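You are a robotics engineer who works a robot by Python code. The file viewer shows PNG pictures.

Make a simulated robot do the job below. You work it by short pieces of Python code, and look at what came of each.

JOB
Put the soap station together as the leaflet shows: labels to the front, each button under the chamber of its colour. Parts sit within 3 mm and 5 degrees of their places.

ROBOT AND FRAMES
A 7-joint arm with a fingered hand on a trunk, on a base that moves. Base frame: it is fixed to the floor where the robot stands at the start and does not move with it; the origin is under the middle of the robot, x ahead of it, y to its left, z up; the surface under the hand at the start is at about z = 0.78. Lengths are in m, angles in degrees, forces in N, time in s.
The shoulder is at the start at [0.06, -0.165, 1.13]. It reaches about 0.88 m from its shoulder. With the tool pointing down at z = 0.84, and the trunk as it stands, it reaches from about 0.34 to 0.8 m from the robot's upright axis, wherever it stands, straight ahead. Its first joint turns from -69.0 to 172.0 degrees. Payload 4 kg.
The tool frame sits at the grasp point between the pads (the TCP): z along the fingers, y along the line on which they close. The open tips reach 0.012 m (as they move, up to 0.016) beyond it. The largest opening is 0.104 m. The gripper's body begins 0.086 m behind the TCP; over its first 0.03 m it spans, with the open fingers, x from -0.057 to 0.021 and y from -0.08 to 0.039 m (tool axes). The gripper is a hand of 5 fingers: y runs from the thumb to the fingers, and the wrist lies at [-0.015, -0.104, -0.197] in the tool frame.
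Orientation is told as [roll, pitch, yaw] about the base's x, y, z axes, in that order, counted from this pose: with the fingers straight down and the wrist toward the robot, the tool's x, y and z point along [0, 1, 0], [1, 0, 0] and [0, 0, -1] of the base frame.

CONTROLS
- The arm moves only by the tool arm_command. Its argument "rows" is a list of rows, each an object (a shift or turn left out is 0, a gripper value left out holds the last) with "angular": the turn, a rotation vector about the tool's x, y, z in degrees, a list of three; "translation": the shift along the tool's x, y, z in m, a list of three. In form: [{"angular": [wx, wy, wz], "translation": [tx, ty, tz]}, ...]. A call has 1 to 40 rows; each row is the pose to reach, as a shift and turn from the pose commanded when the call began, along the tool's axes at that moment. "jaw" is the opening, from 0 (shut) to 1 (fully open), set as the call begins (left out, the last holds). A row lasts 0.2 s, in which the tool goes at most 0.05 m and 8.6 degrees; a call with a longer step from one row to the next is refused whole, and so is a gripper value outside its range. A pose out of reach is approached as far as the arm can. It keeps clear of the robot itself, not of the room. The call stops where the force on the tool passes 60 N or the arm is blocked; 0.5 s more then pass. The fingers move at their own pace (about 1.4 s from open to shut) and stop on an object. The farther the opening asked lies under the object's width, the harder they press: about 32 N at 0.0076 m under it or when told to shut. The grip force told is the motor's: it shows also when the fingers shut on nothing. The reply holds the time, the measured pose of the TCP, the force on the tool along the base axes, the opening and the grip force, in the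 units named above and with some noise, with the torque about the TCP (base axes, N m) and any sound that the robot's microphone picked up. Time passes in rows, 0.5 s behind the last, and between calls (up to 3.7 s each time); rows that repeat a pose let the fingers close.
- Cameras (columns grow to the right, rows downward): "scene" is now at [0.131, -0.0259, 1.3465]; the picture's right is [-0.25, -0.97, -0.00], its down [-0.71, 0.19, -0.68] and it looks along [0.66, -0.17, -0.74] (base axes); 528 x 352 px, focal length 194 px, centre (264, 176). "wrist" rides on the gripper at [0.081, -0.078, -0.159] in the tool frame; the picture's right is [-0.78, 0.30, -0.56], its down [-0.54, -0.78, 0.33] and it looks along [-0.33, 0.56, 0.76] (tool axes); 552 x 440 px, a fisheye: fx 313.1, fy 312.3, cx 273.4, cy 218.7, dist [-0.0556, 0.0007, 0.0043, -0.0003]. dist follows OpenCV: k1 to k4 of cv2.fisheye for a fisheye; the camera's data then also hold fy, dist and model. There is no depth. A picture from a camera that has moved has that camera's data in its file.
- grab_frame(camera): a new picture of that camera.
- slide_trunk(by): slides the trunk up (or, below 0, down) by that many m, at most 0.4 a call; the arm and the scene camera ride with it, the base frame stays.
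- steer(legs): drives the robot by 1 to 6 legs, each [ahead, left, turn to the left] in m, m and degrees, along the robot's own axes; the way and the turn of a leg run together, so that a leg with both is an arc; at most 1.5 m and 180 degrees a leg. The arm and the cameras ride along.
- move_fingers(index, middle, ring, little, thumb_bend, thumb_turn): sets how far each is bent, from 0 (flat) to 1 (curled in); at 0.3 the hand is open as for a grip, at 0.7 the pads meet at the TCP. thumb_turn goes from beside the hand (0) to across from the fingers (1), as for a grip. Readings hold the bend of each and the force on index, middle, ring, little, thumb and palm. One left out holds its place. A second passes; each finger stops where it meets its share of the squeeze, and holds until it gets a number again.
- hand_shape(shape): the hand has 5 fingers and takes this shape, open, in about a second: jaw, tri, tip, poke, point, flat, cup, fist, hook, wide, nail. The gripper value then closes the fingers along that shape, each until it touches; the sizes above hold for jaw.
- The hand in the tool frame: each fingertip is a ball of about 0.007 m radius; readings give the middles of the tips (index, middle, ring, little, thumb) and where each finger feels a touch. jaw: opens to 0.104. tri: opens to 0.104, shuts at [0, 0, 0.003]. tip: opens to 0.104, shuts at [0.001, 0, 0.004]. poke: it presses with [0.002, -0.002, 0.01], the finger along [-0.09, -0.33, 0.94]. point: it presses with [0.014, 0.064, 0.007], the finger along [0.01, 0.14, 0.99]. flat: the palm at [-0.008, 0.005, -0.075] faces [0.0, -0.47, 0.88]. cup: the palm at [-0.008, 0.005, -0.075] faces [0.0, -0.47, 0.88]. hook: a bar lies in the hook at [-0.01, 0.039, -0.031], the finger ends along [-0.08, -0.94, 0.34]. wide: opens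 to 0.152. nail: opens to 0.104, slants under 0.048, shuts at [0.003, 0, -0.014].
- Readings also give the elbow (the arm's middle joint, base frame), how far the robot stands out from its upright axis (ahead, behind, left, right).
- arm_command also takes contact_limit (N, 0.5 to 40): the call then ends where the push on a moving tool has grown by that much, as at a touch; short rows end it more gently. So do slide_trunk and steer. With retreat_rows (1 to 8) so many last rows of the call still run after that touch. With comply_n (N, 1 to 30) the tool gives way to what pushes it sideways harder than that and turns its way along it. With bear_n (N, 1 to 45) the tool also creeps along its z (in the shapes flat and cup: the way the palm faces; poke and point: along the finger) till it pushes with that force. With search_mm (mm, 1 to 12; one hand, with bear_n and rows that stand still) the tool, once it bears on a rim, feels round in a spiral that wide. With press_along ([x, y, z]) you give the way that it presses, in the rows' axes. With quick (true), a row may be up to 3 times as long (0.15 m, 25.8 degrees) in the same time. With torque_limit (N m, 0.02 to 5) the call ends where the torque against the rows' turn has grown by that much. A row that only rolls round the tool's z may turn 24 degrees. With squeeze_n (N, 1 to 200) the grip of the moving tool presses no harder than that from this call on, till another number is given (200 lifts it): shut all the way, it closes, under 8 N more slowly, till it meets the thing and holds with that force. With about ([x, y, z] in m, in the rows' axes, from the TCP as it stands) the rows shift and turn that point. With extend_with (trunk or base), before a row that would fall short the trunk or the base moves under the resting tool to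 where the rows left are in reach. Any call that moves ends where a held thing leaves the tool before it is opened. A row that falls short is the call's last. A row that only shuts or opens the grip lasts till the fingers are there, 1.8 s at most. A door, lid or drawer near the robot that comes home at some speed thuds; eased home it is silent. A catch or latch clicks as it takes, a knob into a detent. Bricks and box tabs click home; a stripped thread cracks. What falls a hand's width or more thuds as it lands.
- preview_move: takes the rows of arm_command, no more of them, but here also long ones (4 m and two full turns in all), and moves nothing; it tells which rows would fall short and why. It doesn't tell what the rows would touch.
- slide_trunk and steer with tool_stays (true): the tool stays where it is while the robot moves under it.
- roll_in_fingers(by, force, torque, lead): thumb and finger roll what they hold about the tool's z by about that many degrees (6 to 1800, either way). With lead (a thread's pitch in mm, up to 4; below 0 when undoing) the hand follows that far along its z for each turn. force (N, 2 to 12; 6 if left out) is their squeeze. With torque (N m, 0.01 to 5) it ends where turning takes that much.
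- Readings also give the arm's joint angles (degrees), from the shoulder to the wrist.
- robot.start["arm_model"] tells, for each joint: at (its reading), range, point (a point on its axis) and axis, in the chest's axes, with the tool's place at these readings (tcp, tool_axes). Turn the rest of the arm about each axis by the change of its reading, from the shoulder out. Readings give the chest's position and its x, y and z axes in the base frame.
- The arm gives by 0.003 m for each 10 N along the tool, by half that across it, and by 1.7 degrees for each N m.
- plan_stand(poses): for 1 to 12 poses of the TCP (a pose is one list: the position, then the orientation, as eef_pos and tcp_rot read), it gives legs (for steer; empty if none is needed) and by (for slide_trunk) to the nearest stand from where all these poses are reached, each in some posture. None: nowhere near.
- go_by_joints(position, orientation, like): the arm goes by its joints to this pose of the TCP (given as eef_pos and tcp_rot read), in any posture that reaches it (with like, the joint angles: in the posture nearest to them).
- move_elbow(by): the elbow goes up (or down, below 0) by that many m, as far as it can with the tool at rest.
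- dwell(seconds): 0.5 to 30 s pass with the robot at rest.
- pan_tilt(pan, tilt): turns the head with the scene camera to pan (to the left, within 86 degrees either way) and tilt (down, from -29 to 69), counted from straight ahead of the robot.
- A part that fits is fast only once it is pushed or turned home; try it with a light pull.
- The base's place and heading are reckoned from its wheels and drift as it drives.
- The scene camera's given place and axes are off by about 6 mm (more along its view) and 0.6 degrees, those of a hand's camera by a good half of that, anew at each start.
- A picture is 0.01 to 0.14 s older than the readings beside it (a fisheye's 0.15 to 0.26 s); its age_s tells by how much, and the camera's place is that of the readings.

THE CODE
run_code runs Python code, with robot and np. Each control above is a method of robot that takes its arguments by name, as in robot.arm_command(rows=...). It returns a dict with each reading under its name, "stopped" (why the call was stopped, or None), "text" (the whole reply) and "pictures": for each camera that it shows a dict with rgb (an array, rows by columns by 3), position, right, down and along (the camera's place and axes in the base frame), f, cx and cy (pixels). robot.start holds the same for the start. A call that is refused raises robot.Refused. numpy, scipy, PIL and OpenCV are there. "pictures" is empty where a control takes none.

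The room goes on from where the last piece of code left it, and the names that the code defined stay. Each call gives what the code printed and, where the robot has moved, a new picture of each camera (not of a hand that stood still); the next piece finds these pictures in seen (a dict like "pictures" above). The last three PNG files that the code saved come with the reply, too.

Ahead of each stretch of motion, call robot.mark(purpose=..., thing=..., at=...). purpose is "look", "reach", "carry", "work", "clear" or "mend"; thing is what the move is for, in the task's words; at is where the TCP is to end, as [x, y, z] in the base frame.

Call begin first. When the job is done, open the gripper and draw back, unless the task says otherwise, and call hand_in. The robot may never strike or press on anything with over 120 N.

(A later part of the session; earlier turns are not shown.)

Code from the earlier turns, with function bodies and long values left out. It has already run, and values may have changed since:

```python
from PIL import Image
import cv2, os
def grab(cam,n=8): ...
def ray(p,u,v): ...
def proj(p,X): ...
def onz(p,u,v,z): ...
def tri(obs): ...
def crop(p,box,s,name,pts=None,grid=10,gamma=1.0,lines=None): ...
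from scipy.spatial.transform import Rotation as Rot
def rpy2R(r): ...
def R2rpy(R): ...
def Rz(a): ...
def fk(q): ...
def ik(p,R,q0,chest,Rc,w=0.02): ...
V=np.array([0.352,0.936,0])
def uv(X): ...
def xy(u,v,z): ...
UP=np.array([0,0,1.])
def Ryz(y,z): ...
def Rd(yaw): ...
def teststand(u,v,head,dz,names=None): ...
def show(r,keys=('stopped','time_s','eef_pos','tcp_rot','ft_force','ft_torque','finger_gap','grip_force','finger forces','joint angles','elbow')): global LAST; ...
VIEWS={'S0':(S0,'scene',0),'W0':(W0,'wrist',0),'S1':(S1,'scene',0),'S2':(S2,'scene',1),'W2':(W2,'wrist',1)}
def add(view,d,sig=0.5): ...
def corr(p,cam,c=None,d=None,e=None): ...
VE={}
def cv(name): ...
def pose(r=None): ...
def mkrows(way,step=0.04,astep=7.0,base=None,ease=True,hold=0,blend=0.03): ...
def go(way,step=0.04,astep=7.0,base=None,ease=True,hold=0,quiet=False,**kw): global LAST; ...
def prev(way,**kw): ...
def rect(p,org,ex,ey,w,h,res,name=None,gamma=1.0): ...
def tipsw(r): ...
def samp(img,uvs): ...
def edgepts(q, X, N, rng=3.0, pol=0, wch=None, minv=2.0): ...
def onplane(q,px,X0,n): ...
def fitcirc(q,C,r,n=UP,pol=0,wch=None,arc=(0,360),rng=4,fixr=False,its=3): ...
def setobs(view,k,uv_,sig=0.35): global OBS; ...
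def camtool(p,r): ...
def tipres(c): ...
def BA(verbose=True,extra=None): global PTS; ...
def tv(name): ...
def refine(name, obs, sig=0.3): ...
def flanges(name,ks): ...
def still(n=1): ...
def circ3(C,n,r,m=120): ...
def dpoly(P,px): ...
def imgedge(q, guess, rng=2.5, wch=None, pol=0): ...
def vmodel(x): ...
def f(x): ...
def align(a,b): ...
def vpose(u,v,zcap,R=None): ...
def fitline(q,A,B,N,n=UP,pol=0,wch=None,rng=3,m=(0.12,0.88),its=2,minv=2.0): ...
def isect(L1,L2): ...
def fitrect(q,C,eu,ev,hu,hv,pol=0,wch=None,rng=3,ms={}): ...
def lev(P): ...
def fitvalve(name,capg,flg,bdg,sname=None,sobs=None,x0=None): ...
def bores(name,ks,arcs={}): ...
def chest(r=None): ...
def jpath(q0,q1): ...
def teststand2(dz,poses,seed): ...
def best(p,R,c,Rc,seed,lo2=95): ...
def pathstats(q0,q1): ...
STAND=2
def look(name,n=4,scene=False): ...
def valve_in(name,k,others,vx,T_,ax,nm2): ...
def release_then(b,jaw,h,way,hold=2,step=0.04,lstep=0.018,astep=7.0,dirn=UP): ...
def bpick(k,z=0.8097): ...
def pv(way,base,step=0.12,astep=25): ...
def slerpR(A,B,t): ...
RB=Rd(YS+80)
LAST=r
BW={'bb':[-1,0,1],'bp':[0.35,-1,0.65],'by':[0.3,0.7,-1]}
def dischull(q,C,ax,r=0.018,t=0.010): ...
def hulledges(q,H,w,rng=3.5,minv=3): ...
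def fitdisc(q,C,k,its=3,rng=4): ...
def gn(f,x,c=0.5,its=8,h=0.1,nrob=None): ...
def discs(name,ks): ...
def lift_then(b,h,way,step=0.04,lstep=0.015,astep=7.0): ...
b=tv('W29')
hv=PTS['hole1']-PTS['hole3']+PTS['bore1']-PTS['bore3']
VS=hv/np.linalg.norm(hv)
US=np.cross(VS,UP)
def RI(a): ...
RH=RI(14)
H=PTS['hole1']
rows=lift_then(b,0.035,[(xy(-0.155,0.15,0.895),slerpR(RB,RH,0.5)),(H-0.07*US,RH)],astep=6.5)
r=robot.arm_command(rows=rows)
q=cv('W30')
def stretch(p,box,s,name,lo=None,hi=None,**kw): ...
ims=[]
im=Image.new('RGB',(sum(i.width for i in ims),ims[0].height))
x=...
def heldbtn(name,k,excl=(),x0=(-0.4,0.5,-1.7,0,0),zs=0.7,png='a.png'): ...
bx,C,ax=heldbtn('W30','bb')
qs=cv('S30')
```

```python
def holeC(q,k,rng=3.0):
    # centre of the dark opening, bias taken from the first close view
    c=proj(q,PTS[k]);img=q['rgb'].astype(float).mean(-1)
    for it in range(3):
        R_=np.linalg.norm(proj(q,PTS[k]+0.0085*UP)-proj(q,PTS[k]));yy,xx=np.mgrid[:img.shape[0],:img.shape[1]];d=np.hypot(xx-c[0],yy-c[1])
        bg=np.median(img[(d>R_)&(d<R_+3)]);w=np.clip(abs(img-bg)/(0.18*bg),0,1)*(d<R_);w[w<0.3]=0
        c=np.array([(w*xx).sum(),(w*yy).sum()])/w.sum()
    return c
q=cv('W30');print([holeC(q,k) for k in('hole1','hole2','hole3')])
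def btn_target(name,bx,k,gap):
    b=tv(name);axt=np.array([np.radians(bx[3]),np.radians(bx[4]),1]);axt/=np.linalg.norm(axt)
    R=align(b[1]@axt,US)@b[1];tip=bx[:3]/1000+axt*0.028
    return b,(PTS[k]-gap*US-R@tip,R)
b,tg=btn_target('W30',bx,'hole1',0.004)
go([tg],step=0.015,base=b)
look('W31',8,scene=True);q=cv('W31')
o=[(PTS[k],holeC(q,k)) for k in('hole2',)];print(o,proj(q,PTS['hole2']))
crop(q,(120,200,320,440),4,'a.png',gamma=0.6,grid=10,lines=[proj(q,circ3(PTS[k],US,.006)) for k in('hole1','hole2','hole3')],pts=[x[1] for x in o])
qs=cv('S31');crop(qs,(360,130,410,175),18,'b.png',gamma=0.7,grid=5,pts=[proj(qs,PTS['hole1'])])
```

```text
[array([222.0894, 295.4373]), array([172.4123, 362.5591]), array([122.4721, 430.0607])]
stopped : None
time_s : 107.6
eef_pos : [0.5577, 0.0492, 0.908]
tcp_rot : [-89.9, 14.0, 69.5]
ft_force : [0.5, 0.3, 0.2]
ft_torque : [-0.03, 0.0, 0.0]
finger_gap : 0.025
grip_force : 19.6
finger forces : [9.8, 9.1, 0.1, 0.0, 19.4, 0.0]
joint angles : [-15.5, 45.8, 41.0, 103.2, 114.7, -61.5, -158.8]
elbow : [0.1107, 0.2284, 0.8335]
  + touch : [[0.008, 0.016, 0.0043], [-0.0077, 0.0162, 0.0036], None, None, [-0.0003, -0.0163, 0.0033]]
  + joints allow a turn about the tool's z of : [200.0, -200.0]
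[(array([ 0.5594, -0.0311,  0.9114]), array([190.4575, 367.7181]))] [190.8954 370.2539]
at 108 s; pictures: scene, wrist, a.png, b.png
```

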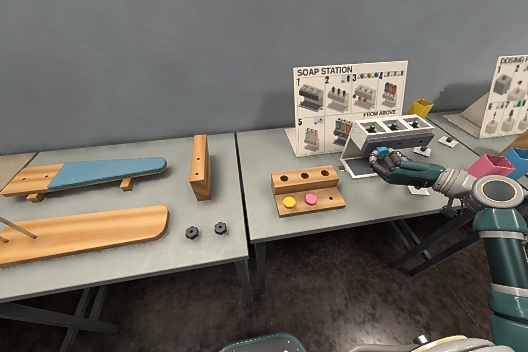

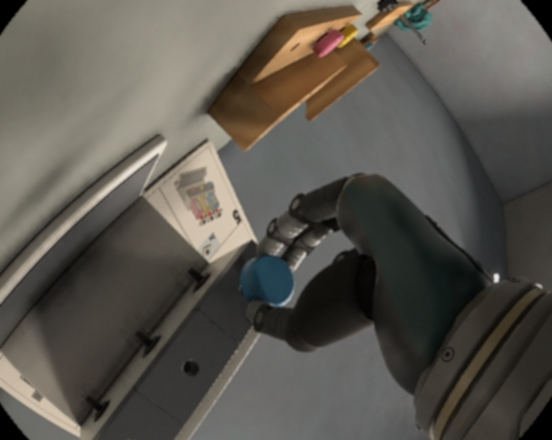

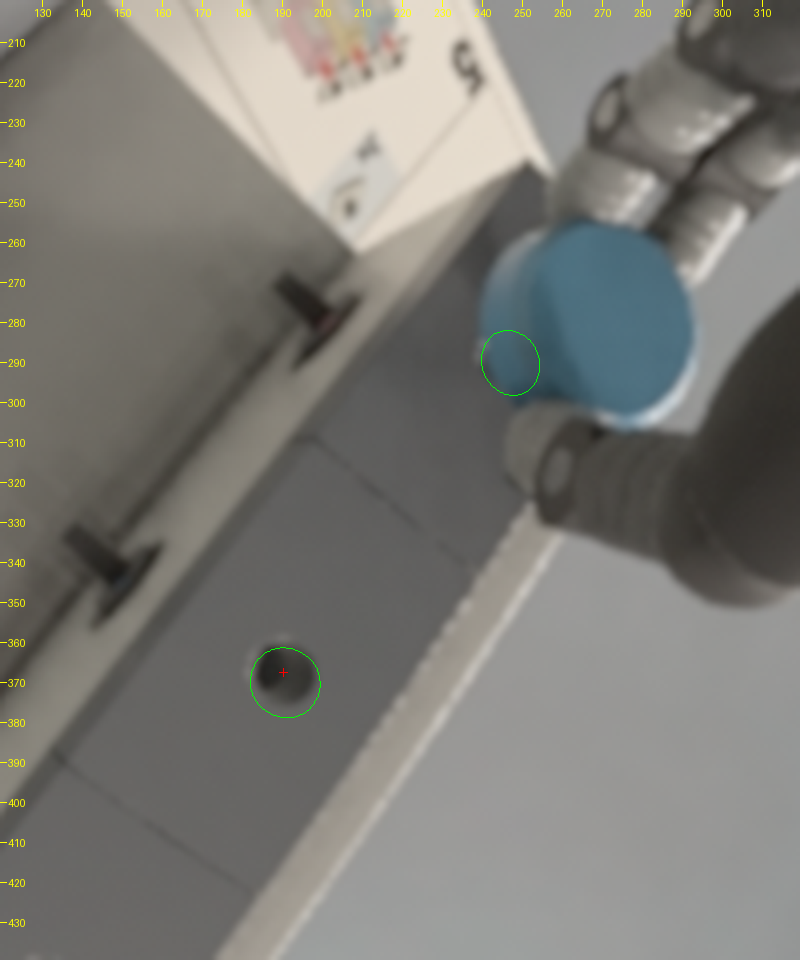

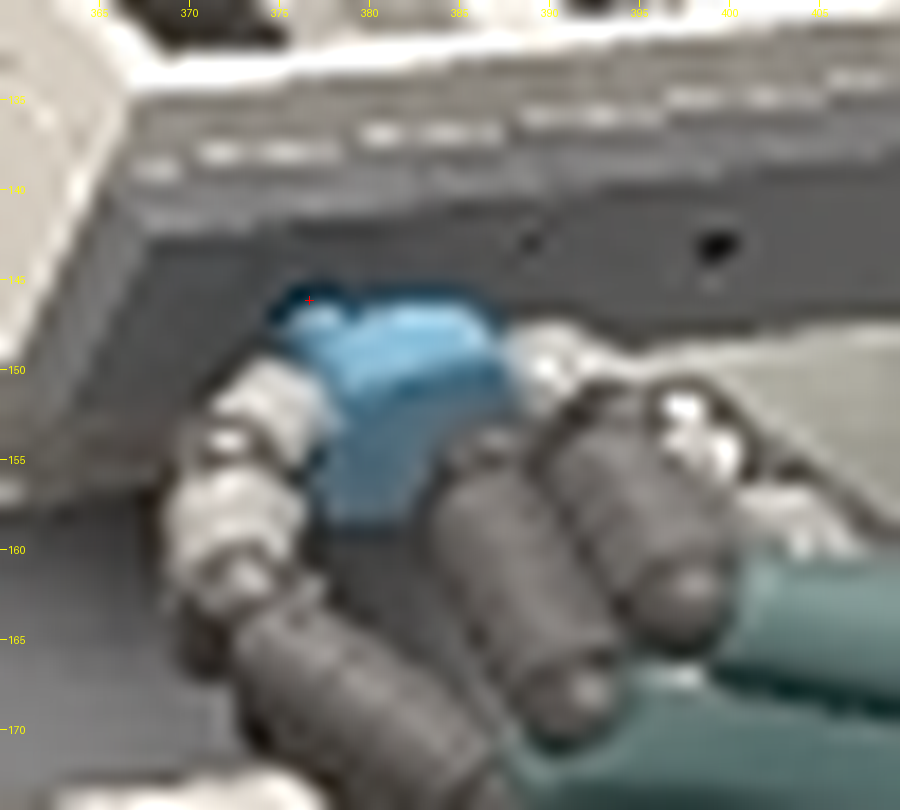

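```python
refine('W31',[(PTS['hole2'],holeC(q,'hole2')-[0.4,0.4])],0.35)
b,tg=btn_target('W31',bx,'hole1',0.003);print('correction',(np.array([US,VS,UP])@(tg[0]-b[0])*1000).round(1),np.degrees(Rot.from_matrix(b[1].T@tg[1]).magnitude()))
robot.mark(purpose='work',thing='blue button, push into the left hole',at=(tg[0]+0.016*US).tolist())
go([tg,(tg[0]+0.019*US,tg[1])],step=0.003,base=b,contact_limit=5);print(LAST['fingertips'])
def holeref(name,ks):
    q=cv(name);refine(name,[(PTS[k],holeC(q,k)-[0.4,0.4]) for k in ks],0.35)
def hrel(name,k): 
    b=tv(name);return (np.array([US,VS,UP])@(b[0]-PTS[k])*1000).round(1)
look('W32',6,scene=True);holeref('W32',['hole2']);print('TCP from hole',hrel('W32','hole1'))
bx2,C,ax=heldbtn('W32','bb')
qs=cv('S32');crop(qs,(360,130,410,175),18,'b.png',gamma=0.7,grid=5,pts=[proj(qs,PTS['hole1'])])
```

```text
W31 ve [-0.54 -0.91  1.24  0.   -0.06 -0.05] res px [0.  0.2]
correction [ 1.1 -0.  -1. ] 0.12047697484295236
stopped : stopped in row 5: the force on the tool changed by as much as was asked; the commanded pose now lies on the row's line, as far along as the tool got
time_s : 109.0
eef_pos : [0.5603, 0.0484, 0.9089]
tcp_rot : [-89.7, 13.9, 68.9]
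ft_force : [-3.5, 0.5, 0.1]
ft_torque : [-0.01, 0.04, -0.01]
finger_gap : 0.026
grip_force : 20.1
finger forces : [11.6, 10.8, 0.0, 0.0, 20.6, 0.0]
joint angles : [-15.0, 45.8, 40.4, 103.0, 114.0, -60.9, -158.3]
elbow : [0.1154, 0.2263, 0.8369]
  + touch : [[0.0075, 0.0163, 0.0037], [-0.0071, 0.0154, 0.0037], None, None, [0.0001, -0.0183, 0.0031]]
  + joints allow a turn about the tool's z of : [200.0, -190.0]
  + stopped in row 5 : the force on the tool changed by as much as was asked; the commanded pose now lies on the row's line, as far along as the tool got
[[0.0088, 0.0205, 0.0031], [-0.0078, 0.0196, 0.0047], [-0.025, -0.0049, -0.0659], [-0.0367, -0.0048, -0.0708], [-0.0003, -0.023, 0.003]]
W32 ve [-0.39 -1.28  0.42  0.01 -0.03 -0.06] res px [-0.   0.1]
TCP from hole [-27.1   0.   -1.1]
button in tool [ 1.   0.6 -1.4 -0.3  1.  18. ] rms 0.3
at 109 s; pictures: scene, wrist, a.png, b.png
```

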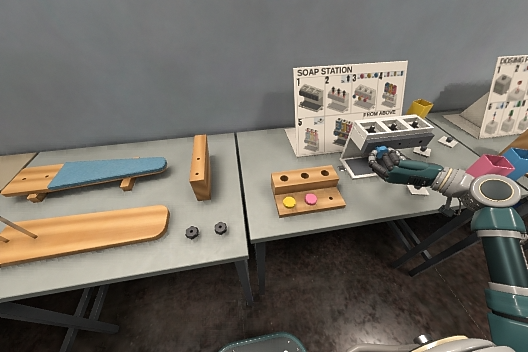

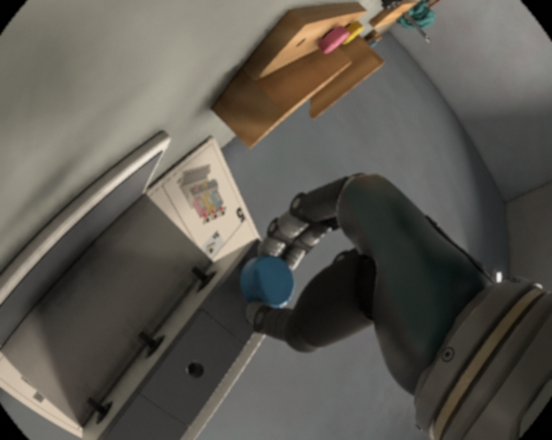

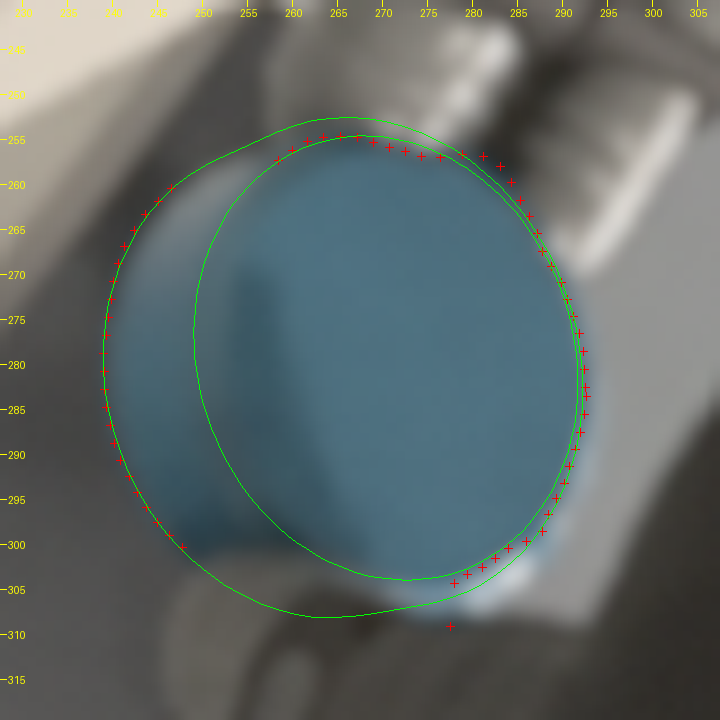

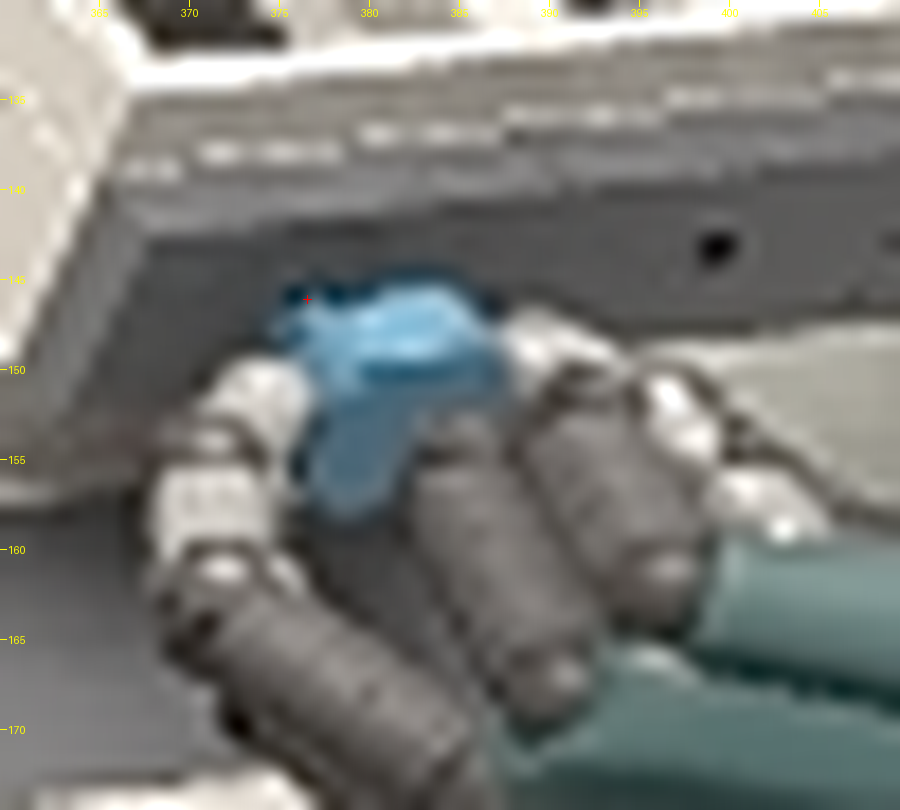

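```python
b=tv('W32');t=(b[1].T@(0.001*UP)).tolist()
r=robot.arm_command(rows=[{'translation':t}],contact_limit=6)
r=robot.arm_command(rows=still(3),bear_n=12,search_mm=4);show(r);print(r['fingertips'])
look('W33',6,scene=True);holeref('W33',['hole2']);print('TCP from hole',hrel('W33','hole1'))
bx2,C,ax=heldbtn('W33','bb')
qs=cv('S33');crop(qs,(360,130,410,175),18,'b.png',gamma=0.7,grid=5,pts=[proj(qs,PTS['hole1'])])
```

```text
stopped : stopped in row 3: it sank and bears again, or is held from two sides; the commanded pose is now the measured one
time_s : 114.7
eef_pos : [0.5732, 0.0415, 0.9093]
tcp_rot : [-90.3, 14.0, 68.8]
ft_force : [-5.1, 2.3, 0.4]
ft_torque : [-0.02, 0.0, -0.03]
finger_gap : 0.026
grip_force : 19.5
finger forces : [11.7, 11.5, 0.1, 0.1, 21.2, 0.0]
joint angles : [-12.1, 46.7, 37.8, 101.3, 113.2, -60.2, -158.4]
elbow : [0.1246, 0.22, 0.8362]
  + mean force : [-5.28, 1.6, -0.83]
  + touch : [[0.007, 0.0159, 0.0043], [-0.0073, 0.0168, 0.004], None, None, [-0.0006, -0.0181, 0.0028]]
  + joints allow a turn about the tool's z of : [200.0, -190.0]
  + the tool went since the first touch : [0.0127, -0.005, -0.0002]
  + heard : snap
  + stopped in row 3 : it sank and bears again, or is held from two sides; the commanded pose is now the measured one
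[[0.008, 0.0202, 0.0043], [-0.0078, 0.0196, 0.0047], [-0.025, -0.0049, -0.0659], [-0.0367, -0.0048, -0.0708], [-0.0013, -0.0221, 0.0031]]
W33 ve [-0.52 -1.27  0.79  0.01 -0.04 -0.05] res px [-0.   0.2]
TCP from hole [-12.5  -0.5   0.6]
button in tool [ 0.9  0.4 -1.5 -0.1  1.5 18.5] rms 0.31
at 115 s; pictures: scene, wrist, a.png, b.png
```

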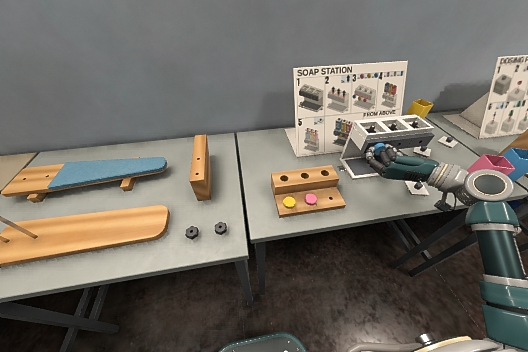

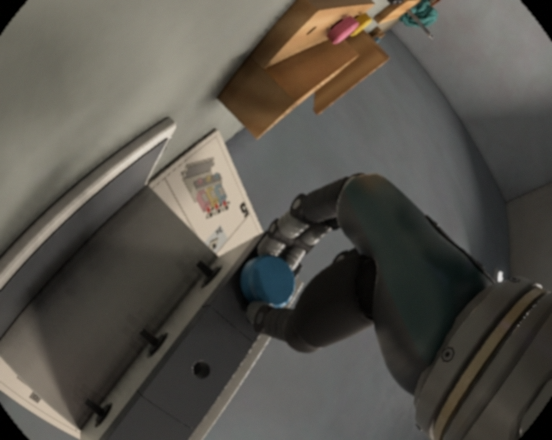

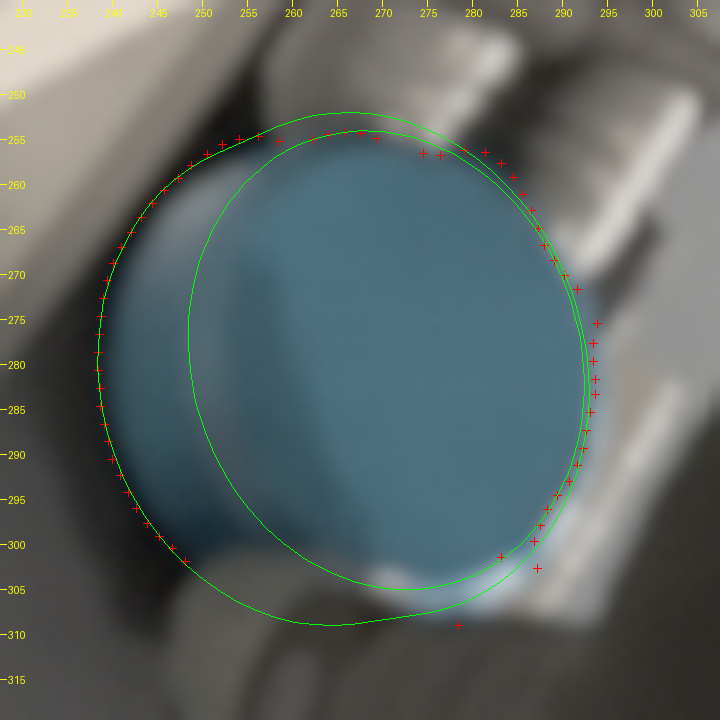

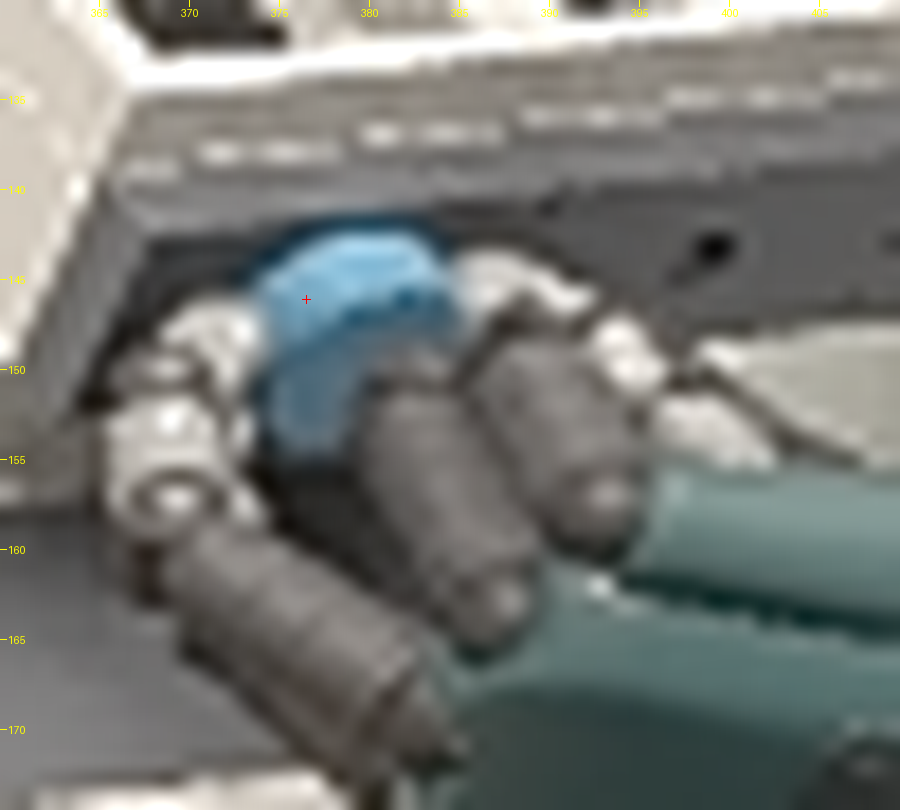

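```python
b=tv('W33')
robot.mark(purpose='clear',thing='blue button',at=(b[0]-0.05*US).tolist())
r=robot.arm_command(rows=release_then(b,0.48,0.045,None,dirn=-US,lstep=0.022),jaw=0.48);show(r,('stopped','eef_pos','ft_force','finger_gap'))
look('W34',6,scene=True);holeref('W34',['hole2']);b=tv('W34');q=cv('W34')
crop(q,(150,230,310,400),6,'a.png',gamma=0.6,grid=10,lines=[dischull(q,PTS['hole1']-0.0145*US,US)])
qs=cv('S34');crop(qs,(360,130,410,175),18,'b.png',gamma=0.7,grid=5,lines=[dischull(qs,PTS['hole1']-0.0145*US,US)])
g=bpick('by',0.8115)
way=[(xy(-0.155,0.17,0.90),slerpR(RB,RH,0.5)),(g+[0,0,0.07]-0.03*V,slerpR(RB,RH,0.1)),(g+[0,0,0.035],RB)]
pv(way+[(g,RB),(g+[0,0,.04],RB),(xy(-0.155,0.15,0.895),slerpR(RB,RH,0.5)),(PTS['hole2']-0.07*US,RH),(PTS['hole2']-0.01*US,RH)],b,0.045,9)
```

```text
stopped : None
eef_pos : [0.5326, 0.0552, 0.9079]
ft_force : [0.1, 0.5, 0.0]
finger_gap : 0.0506
  + joints allow a turn about the tool's z of : [200.0, -230.0]
W34 ve [-0.31 -1.03  0.27  0.01 -0.02 -0.06] res px [-0.1  0.1]
24 every row is in reach
at 118 s; pictures: scene, wrist, a.png, b.png
```

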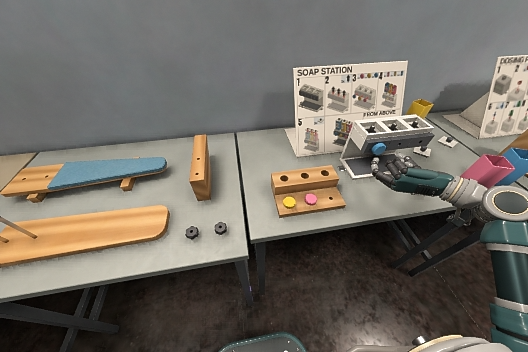

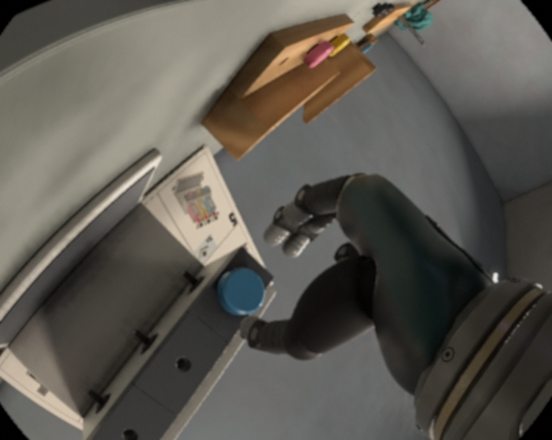

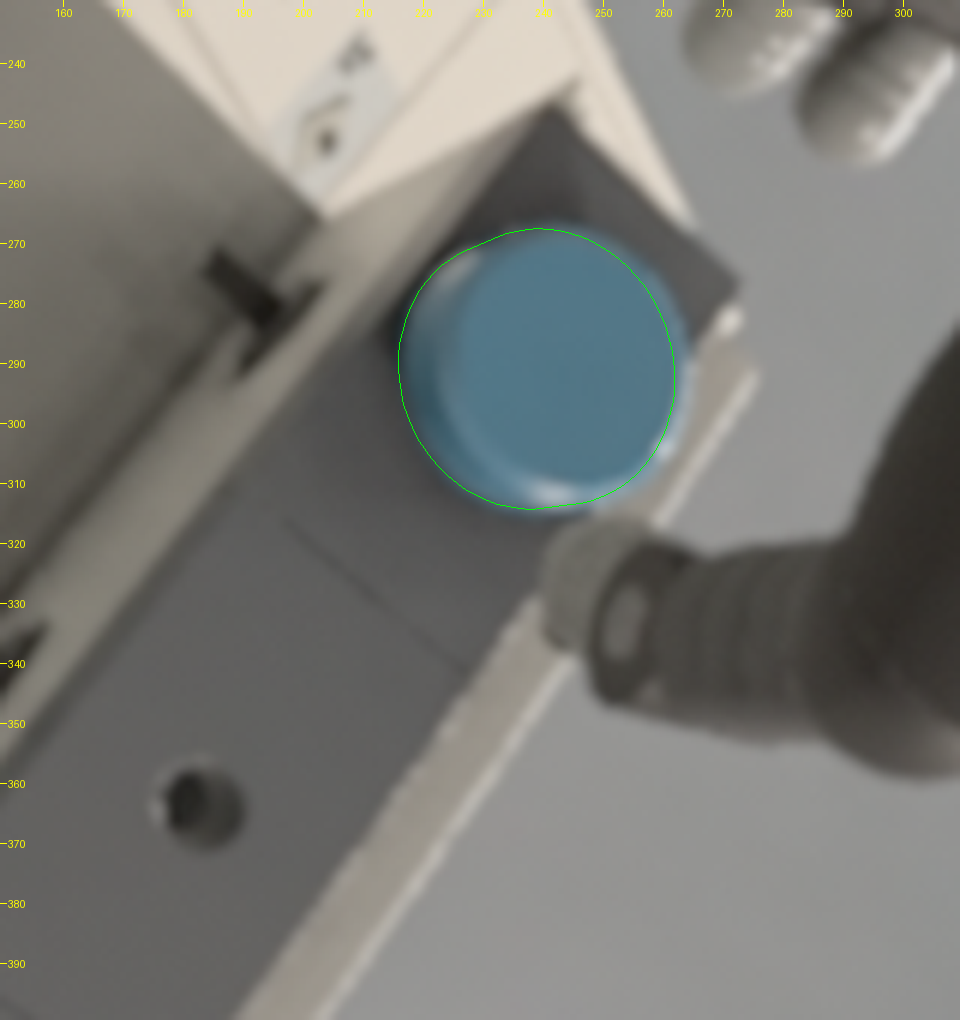

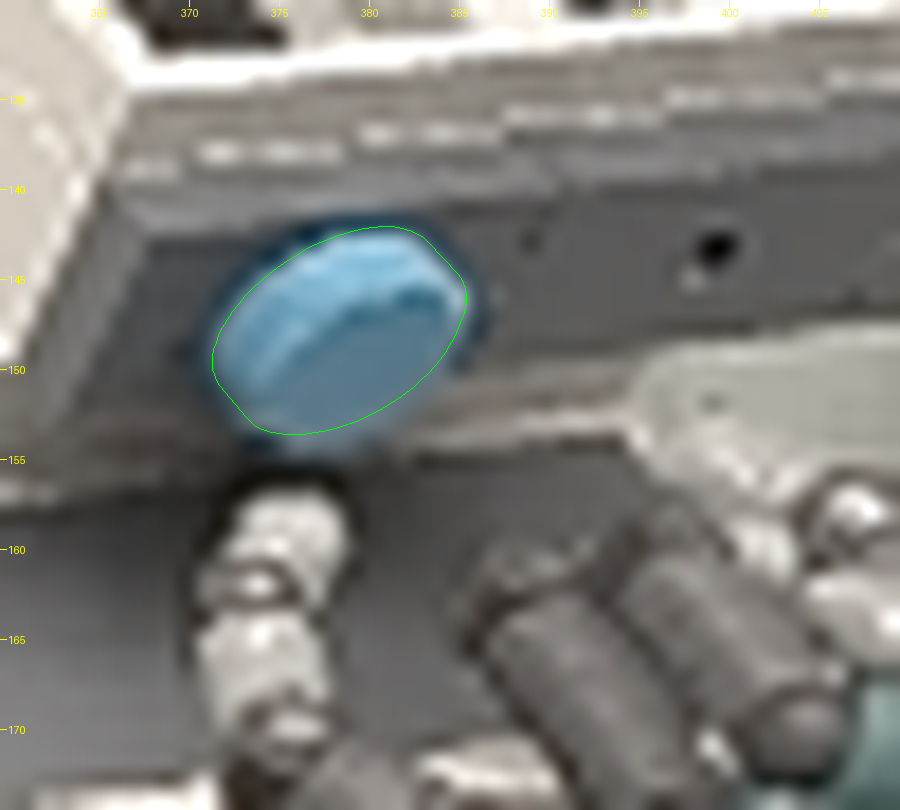

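```python
robot.mark(purpose='reach',thing='yellow button',at=g.tolist())
go(way,base=b,astep=6.5)
look('W35',4);discs('W35',['by']);b=tv('W35');print('button top in tool',b[1].T@(PTS['by']-b[0]),R2rpy(b[1]))
q=cv('W35');crop(q,(170,200,330,350),5,'a.png',gamma=0.8,grid=10,lines=[dischull(q,PTS['by'],-UP)])
```

```text
stopped : None
time_s : 121.9
eef_pos : [0.6084, 0.3252, 0.8435]
tcp_rot : [0.1, 0.4, 59.3]
ft_force : [-0.1, 0.5, 0.2]
ft_torque : [0.0, 0.0, -0.03]
finger_gap : 0.0506
grip_force : 0.1
finger forces : [0.0, 0.0, 0.0, 0.0, 0.1, 0.1]
joint angles : [-52.1, 120.3, 40.0, 114.9, 131.1, -41.2, -52.9]
elbow : [0.2887, 0.1236, 1.1562]
  + joints allow a turn about the tool's z of : [30.0, -100.0]
by [0.2 2.7 0. ] 35.1 0.2
W35 ve [-0.03 -2.13 -0.17 -0.07  0.01 -0.04] res px [0.  0.3]
button top in tool [0.0022 0.0006 0.0291] [ 0.1236  0.4806 59.1579]
at 122 s; pictures: scene, wrist, a.png
```

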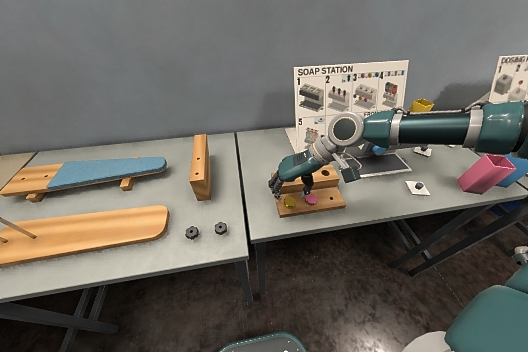

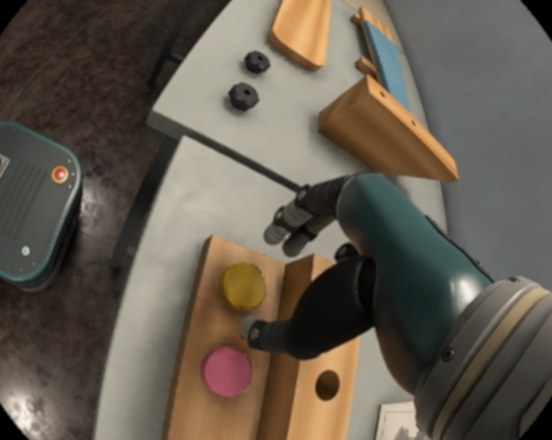

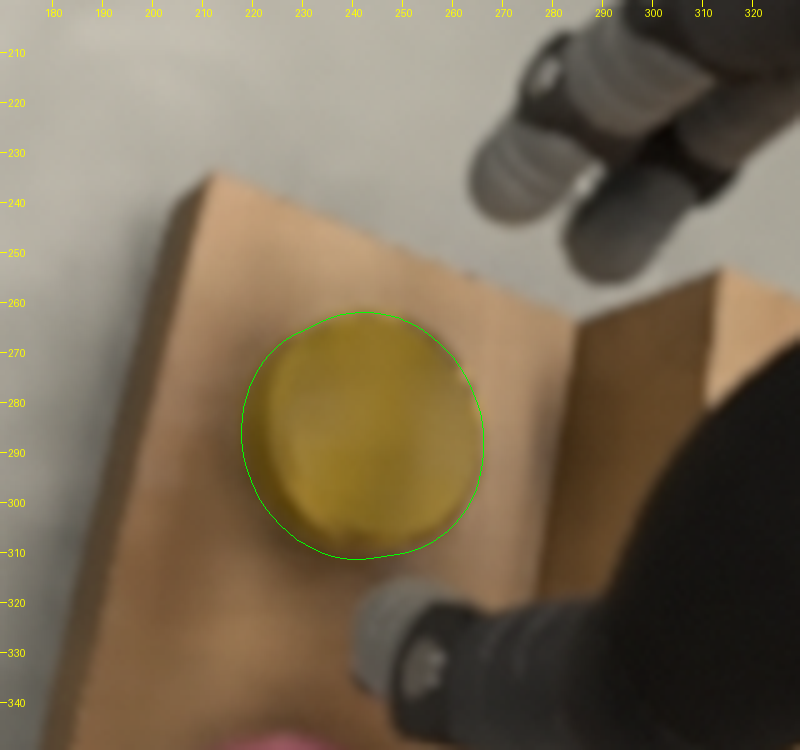

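```python
VE.pop('W35');discs('W35',['by','bp']);b=tv('W35');g=bpick('by',0.8117)
go([(g+[0,0,0.01],RB),(g,RB)],step=0.008,base=b,contact_limit=3,quiet=True);print(LAST['eef_pos'],LAST['ft_force'])
look('W36');discs('W36',['by','bp']);b=tv('W36');t=b[1].T@(PTS['by']-b[0]);print('button top in tool',t,R2rpy(b[1]))
corr_=t-np.array([-0.0002,0.0006,-0.0017]);print(corr_)
if abs(corr_).max()<0.003:
    r=robot.arm_command(rows=[{'translation':corr_.tolist()}]*6,jaw=0.0,squeeze_n=20);show(r);print(r['fingertips'])
look('W37');discs('W37',['bp']);bx,C,ax=heldbtn('W37','by')
```

```text
by [0.2 2.7 0. ] 35.1 0.2
bp [0.  3.2 0. ] 35.6 0.2
W35 ve [-0.2  -2.49  0.27 -0.08  0.01 -0.02] res px [-0.1 -0.1  0.2  0.5]
[0.604, 0.3259, 0.8146] [-0.2, -0.1, -1.1]
by [-0.8  0.7  0. ] 35.2 0.28
bp [-0.3  1.2  0. ] 36.0 0.11
W36 ve [ 0.05 -0.74  0.61 -0.02 -0.02 -0.03] res px [ 0.2 -0.2 -0.1  0.3]
button top in tool [-0.0017  0.001  -0.0001] [ 0.1232 -0.2301 59.1679]
[-0.0015  0.0004  0.0016]
stopped : None
time_s : 125.5
eef_pos : [0.6065, 0.3271, 0.8114]
tcp_rot : [0.0, -0.1, 59.3]
ft_force : [-0.1, -0.1, 0.3]
ft_torque : [0.02, 0.01, 0.03]
finger_gap : 0.028
grip_force : 19.7
finger forces : [9.4, 8.8, 0.1, 0.0, 18.3, 0.0]
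joint angles : [-56.6, 120.3, 39.4, 114.8, 130.0, -37.3, -55.1]
elbow : [0.2954, 0.1235, 1.1452]
  + mean force : [0.09, 0.02, 0.06]
  + touch : [[0.0067, 0.0158, 0.0036], [-0.0082, 0.0164, 0.0026], None, None, [-0.0005, -0.0186, 0.0026]]
  + joints allow a turn about the tool's z of : [30.0, -90.0]
[[0.0093, 0.0201, 0.004], [-0.0087, 0.0201, 0.0041], [-0.0245, -0.0071, -0.0586], [-0.0359, -0.0083, -0.0647], [0.0002, -0.0231, 0.0029]]
bp [ 0.5 -0.1  0. ] 36.3 0.19
W37 ve [-0.3   0.01 -0.17  0.    0.02 -0.  ] res px [-0.1  0. ]
button in tool [-0.5  0.  -1.6 -0.   0.1 17.7] rms 0.21
at 125 s; pictures: scene, wrist, a.png
```

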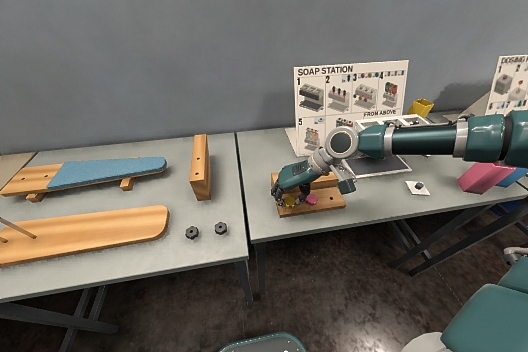

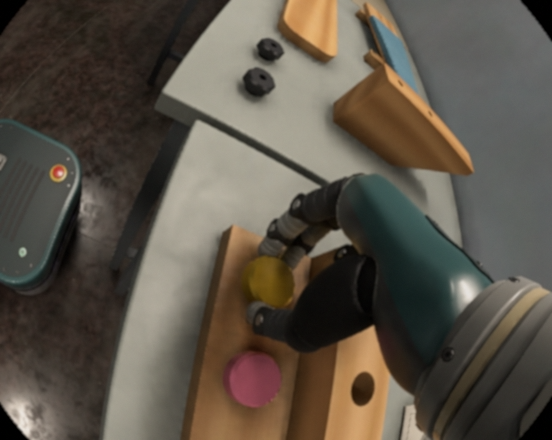

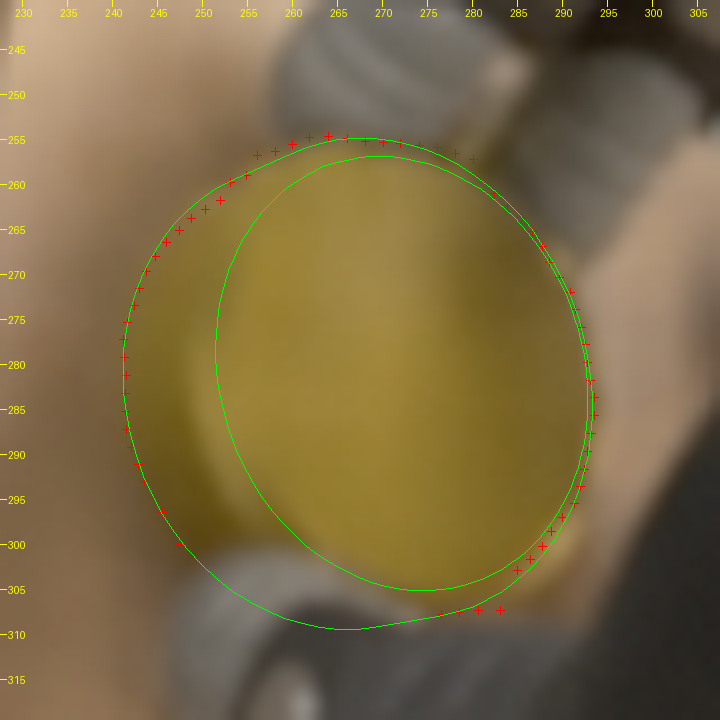

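```python
b=tv('W37');H=PTS['hole2']
robot.mark(purpose='carry',thing='yellow button',at=(H-0.013*US).tolist())
rows=lift_then(b,0.04,[(xy(-0.15,0.27,0.885),slerpR(RB,RH,0.2)),(xy(-0.155,0.12,0.905),slerpR(RB,RH,0.65)),(H-0.072*US,RH)],astep=6.5)
print(len(rows),robot.preview_move(rows=rows)['text'])
r=robot.arm_command(rows=rows);show(r);print(r['fingertips'])
look('W38',8,scene=True);q=cv('W38');print([(holeC(q,k)-proj(q,PTS[k])).round(1) for k in('hole2','hole3')]);holeref('W38',['hole2','hole3']);q=cv('W38')
print('TCP from hole',hrel('W38','hole2'));bx,C,ax=heldbtn('W38','by')
crop(q,(120,170,320,400),4,'b.png',gamma=0.6,grid=10,lines=[proj(q,circ3(PTS[k],US,.006)) for k in('hole2','hole3')])
```

```text
20 every row is in reach
fingertips at the last pose, as now bent (base frame): [[0.505, 0.009, 0.898], [0.506, 0.013, 0.915], [0.44, 0.014, 0.937], [0.435, 0.017, 0.948], [0.491, -0.028, 0.917]]
stopped : None
time_s : 130.7
eef_pos : [0.4957, -0.007, 0.9116]
tcp_rot : [-90.4, 14.0, 69.9]
ft_force : [0.1, 0.8, -0.5]
ft_torque : [-0.03, 0.03, -0.01]
finger_gap : 0.0249
grip_force : 19.8
finger forces : [9.2, 9.3, 0.0, 0.0, 18.2, 0.0]
joint angles : [-14.9, 46.1, 50.5, 92.1, 118.5, -75.2, -164.9]
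elbow : [0.1114, 0.224, 0.8374]
  + touch : [[0.0073, 0.0144, 0.0037], [-0.0074, 0.0159, 0.0033], None, None, [0.0006, -0.0185, 0.0032]]
  + joints allow a turn about the tool's z of : [200.0, -20.0]
[[0.0089, 0.0185, 0.0045], [-0.0083, 0.0202, 0.0034], [-0.0249, -0.005, -0.0657], [-0.0366, -0.0053, -0.0712], [0.0002, -0.0231, 0.0029]]
[array([ 1.3, -1.2]), array([ 1.2, -1.3])]
W38 ve [-0.13 -1.13  0.26  0.01 -0.02 -0.07] res px [-0.1  0.   0.   0.1]
TCP from hole [-67.8   0.6   2.2]
button in tool [ 0.1 -0.2 -1.3 -0.8  0.9 17.5] rms 0.29
at 131 s; pictures: scene, wrist, a.png, b.png
```

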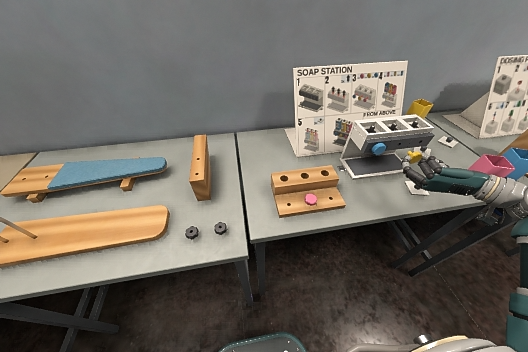

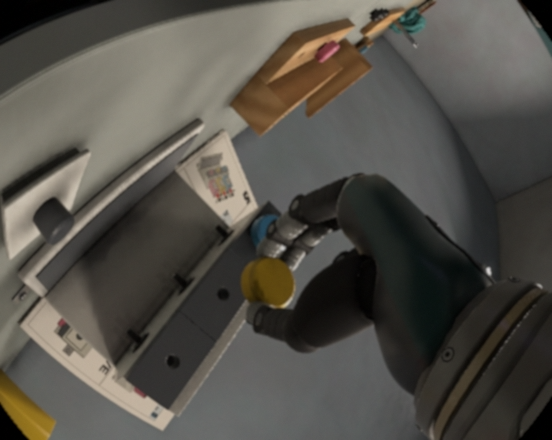

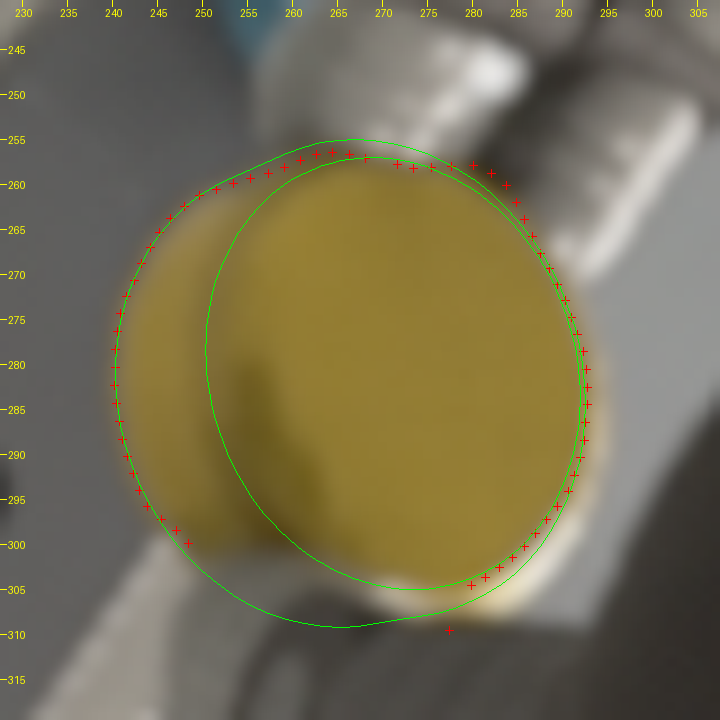

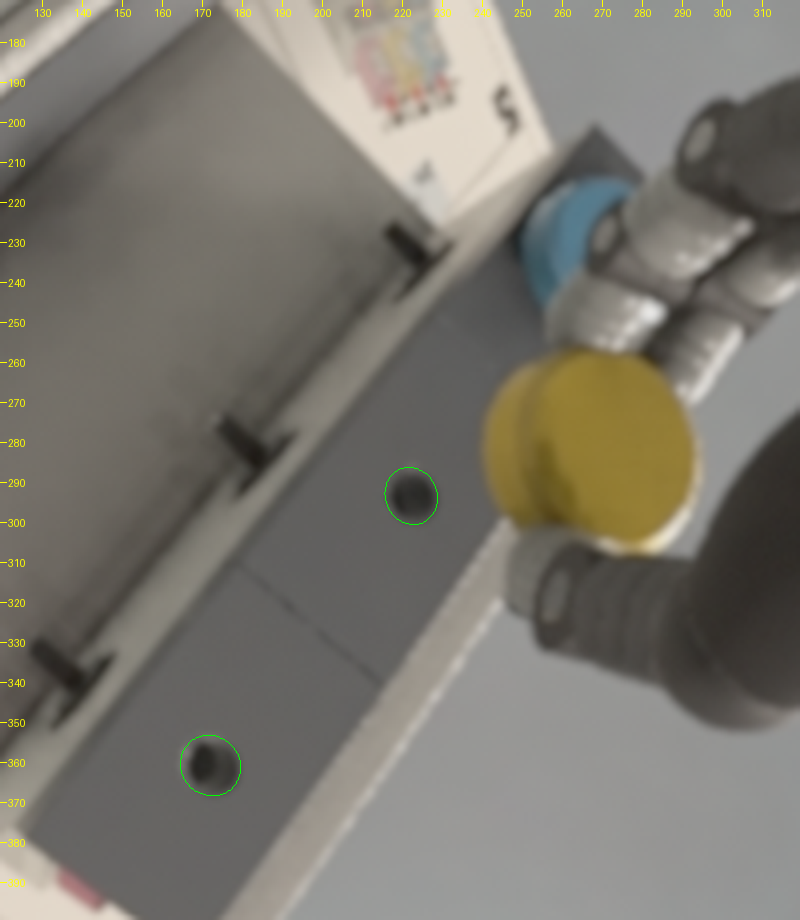

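```python
BIAS=-0.0004*VS+0.0007*UP
bx[3:5]*=0.3
b,tg=btn_target('W38',bx,'hole2',0.005);go([(tg[0]+BIAS,tg[1])],step=0.015,base=b,quiet=True)
look('W39',8);holeref('W39',['hole3']);print('TCP from hole',hrel('W39','hole2'))
b,tg=btn_target('W39',bx,'hole2',0.003);tg=(tg[0]+BIAS,tg[1]);print('correction',(np.array([US,VS,UP])@(tg[0]-b[0])*1000).round(1))
robot.mark(purpose='work',thing='yellow button, push into the middle hole',at=(tg[0]+0.017*US).tolist())
go([tg,(tg[0]+0.019*US,tg[1])],step=0.003,base=b,contact_limit=5)
look('W40',6);holeref('W40',['hole3']);print('TCP from hole',hrel('W40','hole2'))
```

```text
W39 ve [ 0.06  0.51  0.17 -0.01 -0.01  0.03] res px [ 0.1 -0. ]
TCP from hole [-32.2   0.7  -0.3]
correction [ 2.6 -0.8  1. ]
stopped : stopped in row 5: the force on the tool changed by as much as was asked; the commanded pose now lies on the row's line, as far along as the tool got
time_s : 133.6
eef_pos : [0.5349, -0.0214, 0.9093]
tcp_rot : [-89.7, 14.2, 69.3]
ft_force : [-0.5, 0.6, -1.0]
ft_torque : [-0.01, -0.02, 0.02]
finger_gap : 0.0255
grip_force : 20.8
finger forces : [11.0, 10.3, 0.0, 0.0, 19.3, 0.0]
joint angles : [-8.2, 49.0, 42.6, 88.0, 116.3, -71.8, -164.5]
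elbow : [0.1374, 0.2043, 0.8458]
  + touch : [[0.0069, 0.0151, 0.0041], [-0.0078, 0.0164, 0.0046], None, None, [0.0004, -0.0176, 0.0033]]
  + joints allow a turn about the tool's z of : [190.0, -20.0]
  + stopped in row 5 : the force on the tool changed by as much as was asked; the commanded pose now lies on the row's line, as far along as the tool got
W40 ve [-0.11 -0.17  0.21  0.   -0.01 -0.01] res px [0. 0.]
TCP from hole [-25.6   0.    0. ]
at 134 s; pictures: scene, wrist
```

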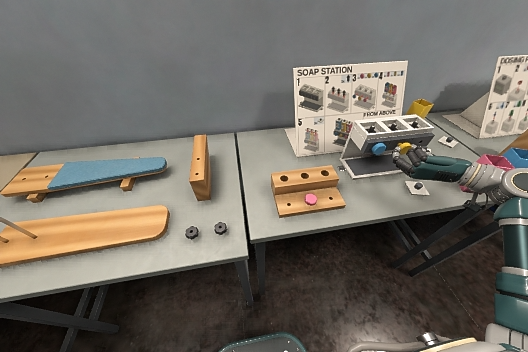

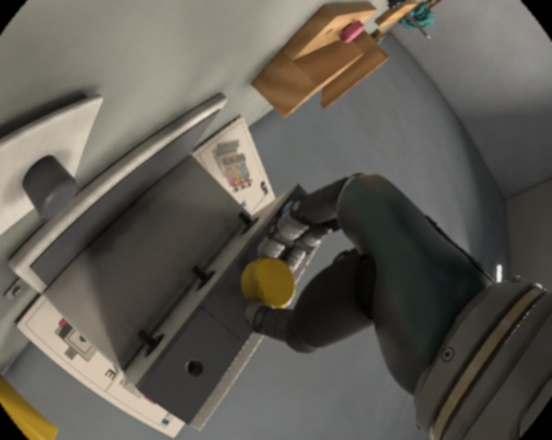

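```python
r=robot.arm_command(rows=still(3),bear_n=12,search_mm=3);show(r);print(r['fingertips'])
look('W41',6,scene=True);holeref('W41',['hole3']);print('TCP from hole',hrel('W41','hole2'))
bx2,C,ax=heldbtn('W41','by')
```

```text
stopped : stopped in row 3: it sank and bears again, or is held from two sides; the commanded pose is now the measured one
time_s : 138.5
eef_pos : [0.5473, -0.0252, 0.9086]
tcp_rot : [-89.9, 14.0, 69.9]
ft_force : [-4.7, 1.1, -0.1]
ft_torque : [0.0, 0.0, 0.03]
finger_gap : 0.0261
grip_force : 20.3
finger forces : [10.6, 11.5, 0.1, 0.0, 20.7, 0.1]
joint angles : [-5.0, 49.5, 39.7, 85.6, 115.9, -71.9, -165.3]
elbow : [0.1501, 0.1985, 0.8459]
  + mean force : [-4.83, 2.66, -0.69]
  + touch : [[0.0058, 0.0154, 0.0037], [-0.0071, 0.0162, 0.0035], None, None, [-0.0011, -0.0191, 0.0028]]
  + joints allow a turn about the tool's z of : [190.0, -20.0]
  + the tool went since the first touch : [0.012, -0.0037, -0.0012]
  + heard : snap
  + stopped in row 3 : it sank and bears again, or is held from two sides; the commanded pose is now the measured one
[[0.0074, 0.0186, 0.0037], [-0.0083, 0.0202, 0.0034], [-0.0251, -0.0047, -0.0665], [-0.0366, -0.0053, -0.0712], [0.0, -0.0231, 0.0032]]
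W41 ve [-0.44 -1.33  0.58  0.01 -0.03 -0.05] res px [-0.   0.2]
TCP from hole [-12.5   0.9  -1.4]
button in tool [ 0.  -0.4 -1.5 -1.3  1.4 18.3] rms 0.37
at 139 s; pictures: scene, wrist, a.png
```

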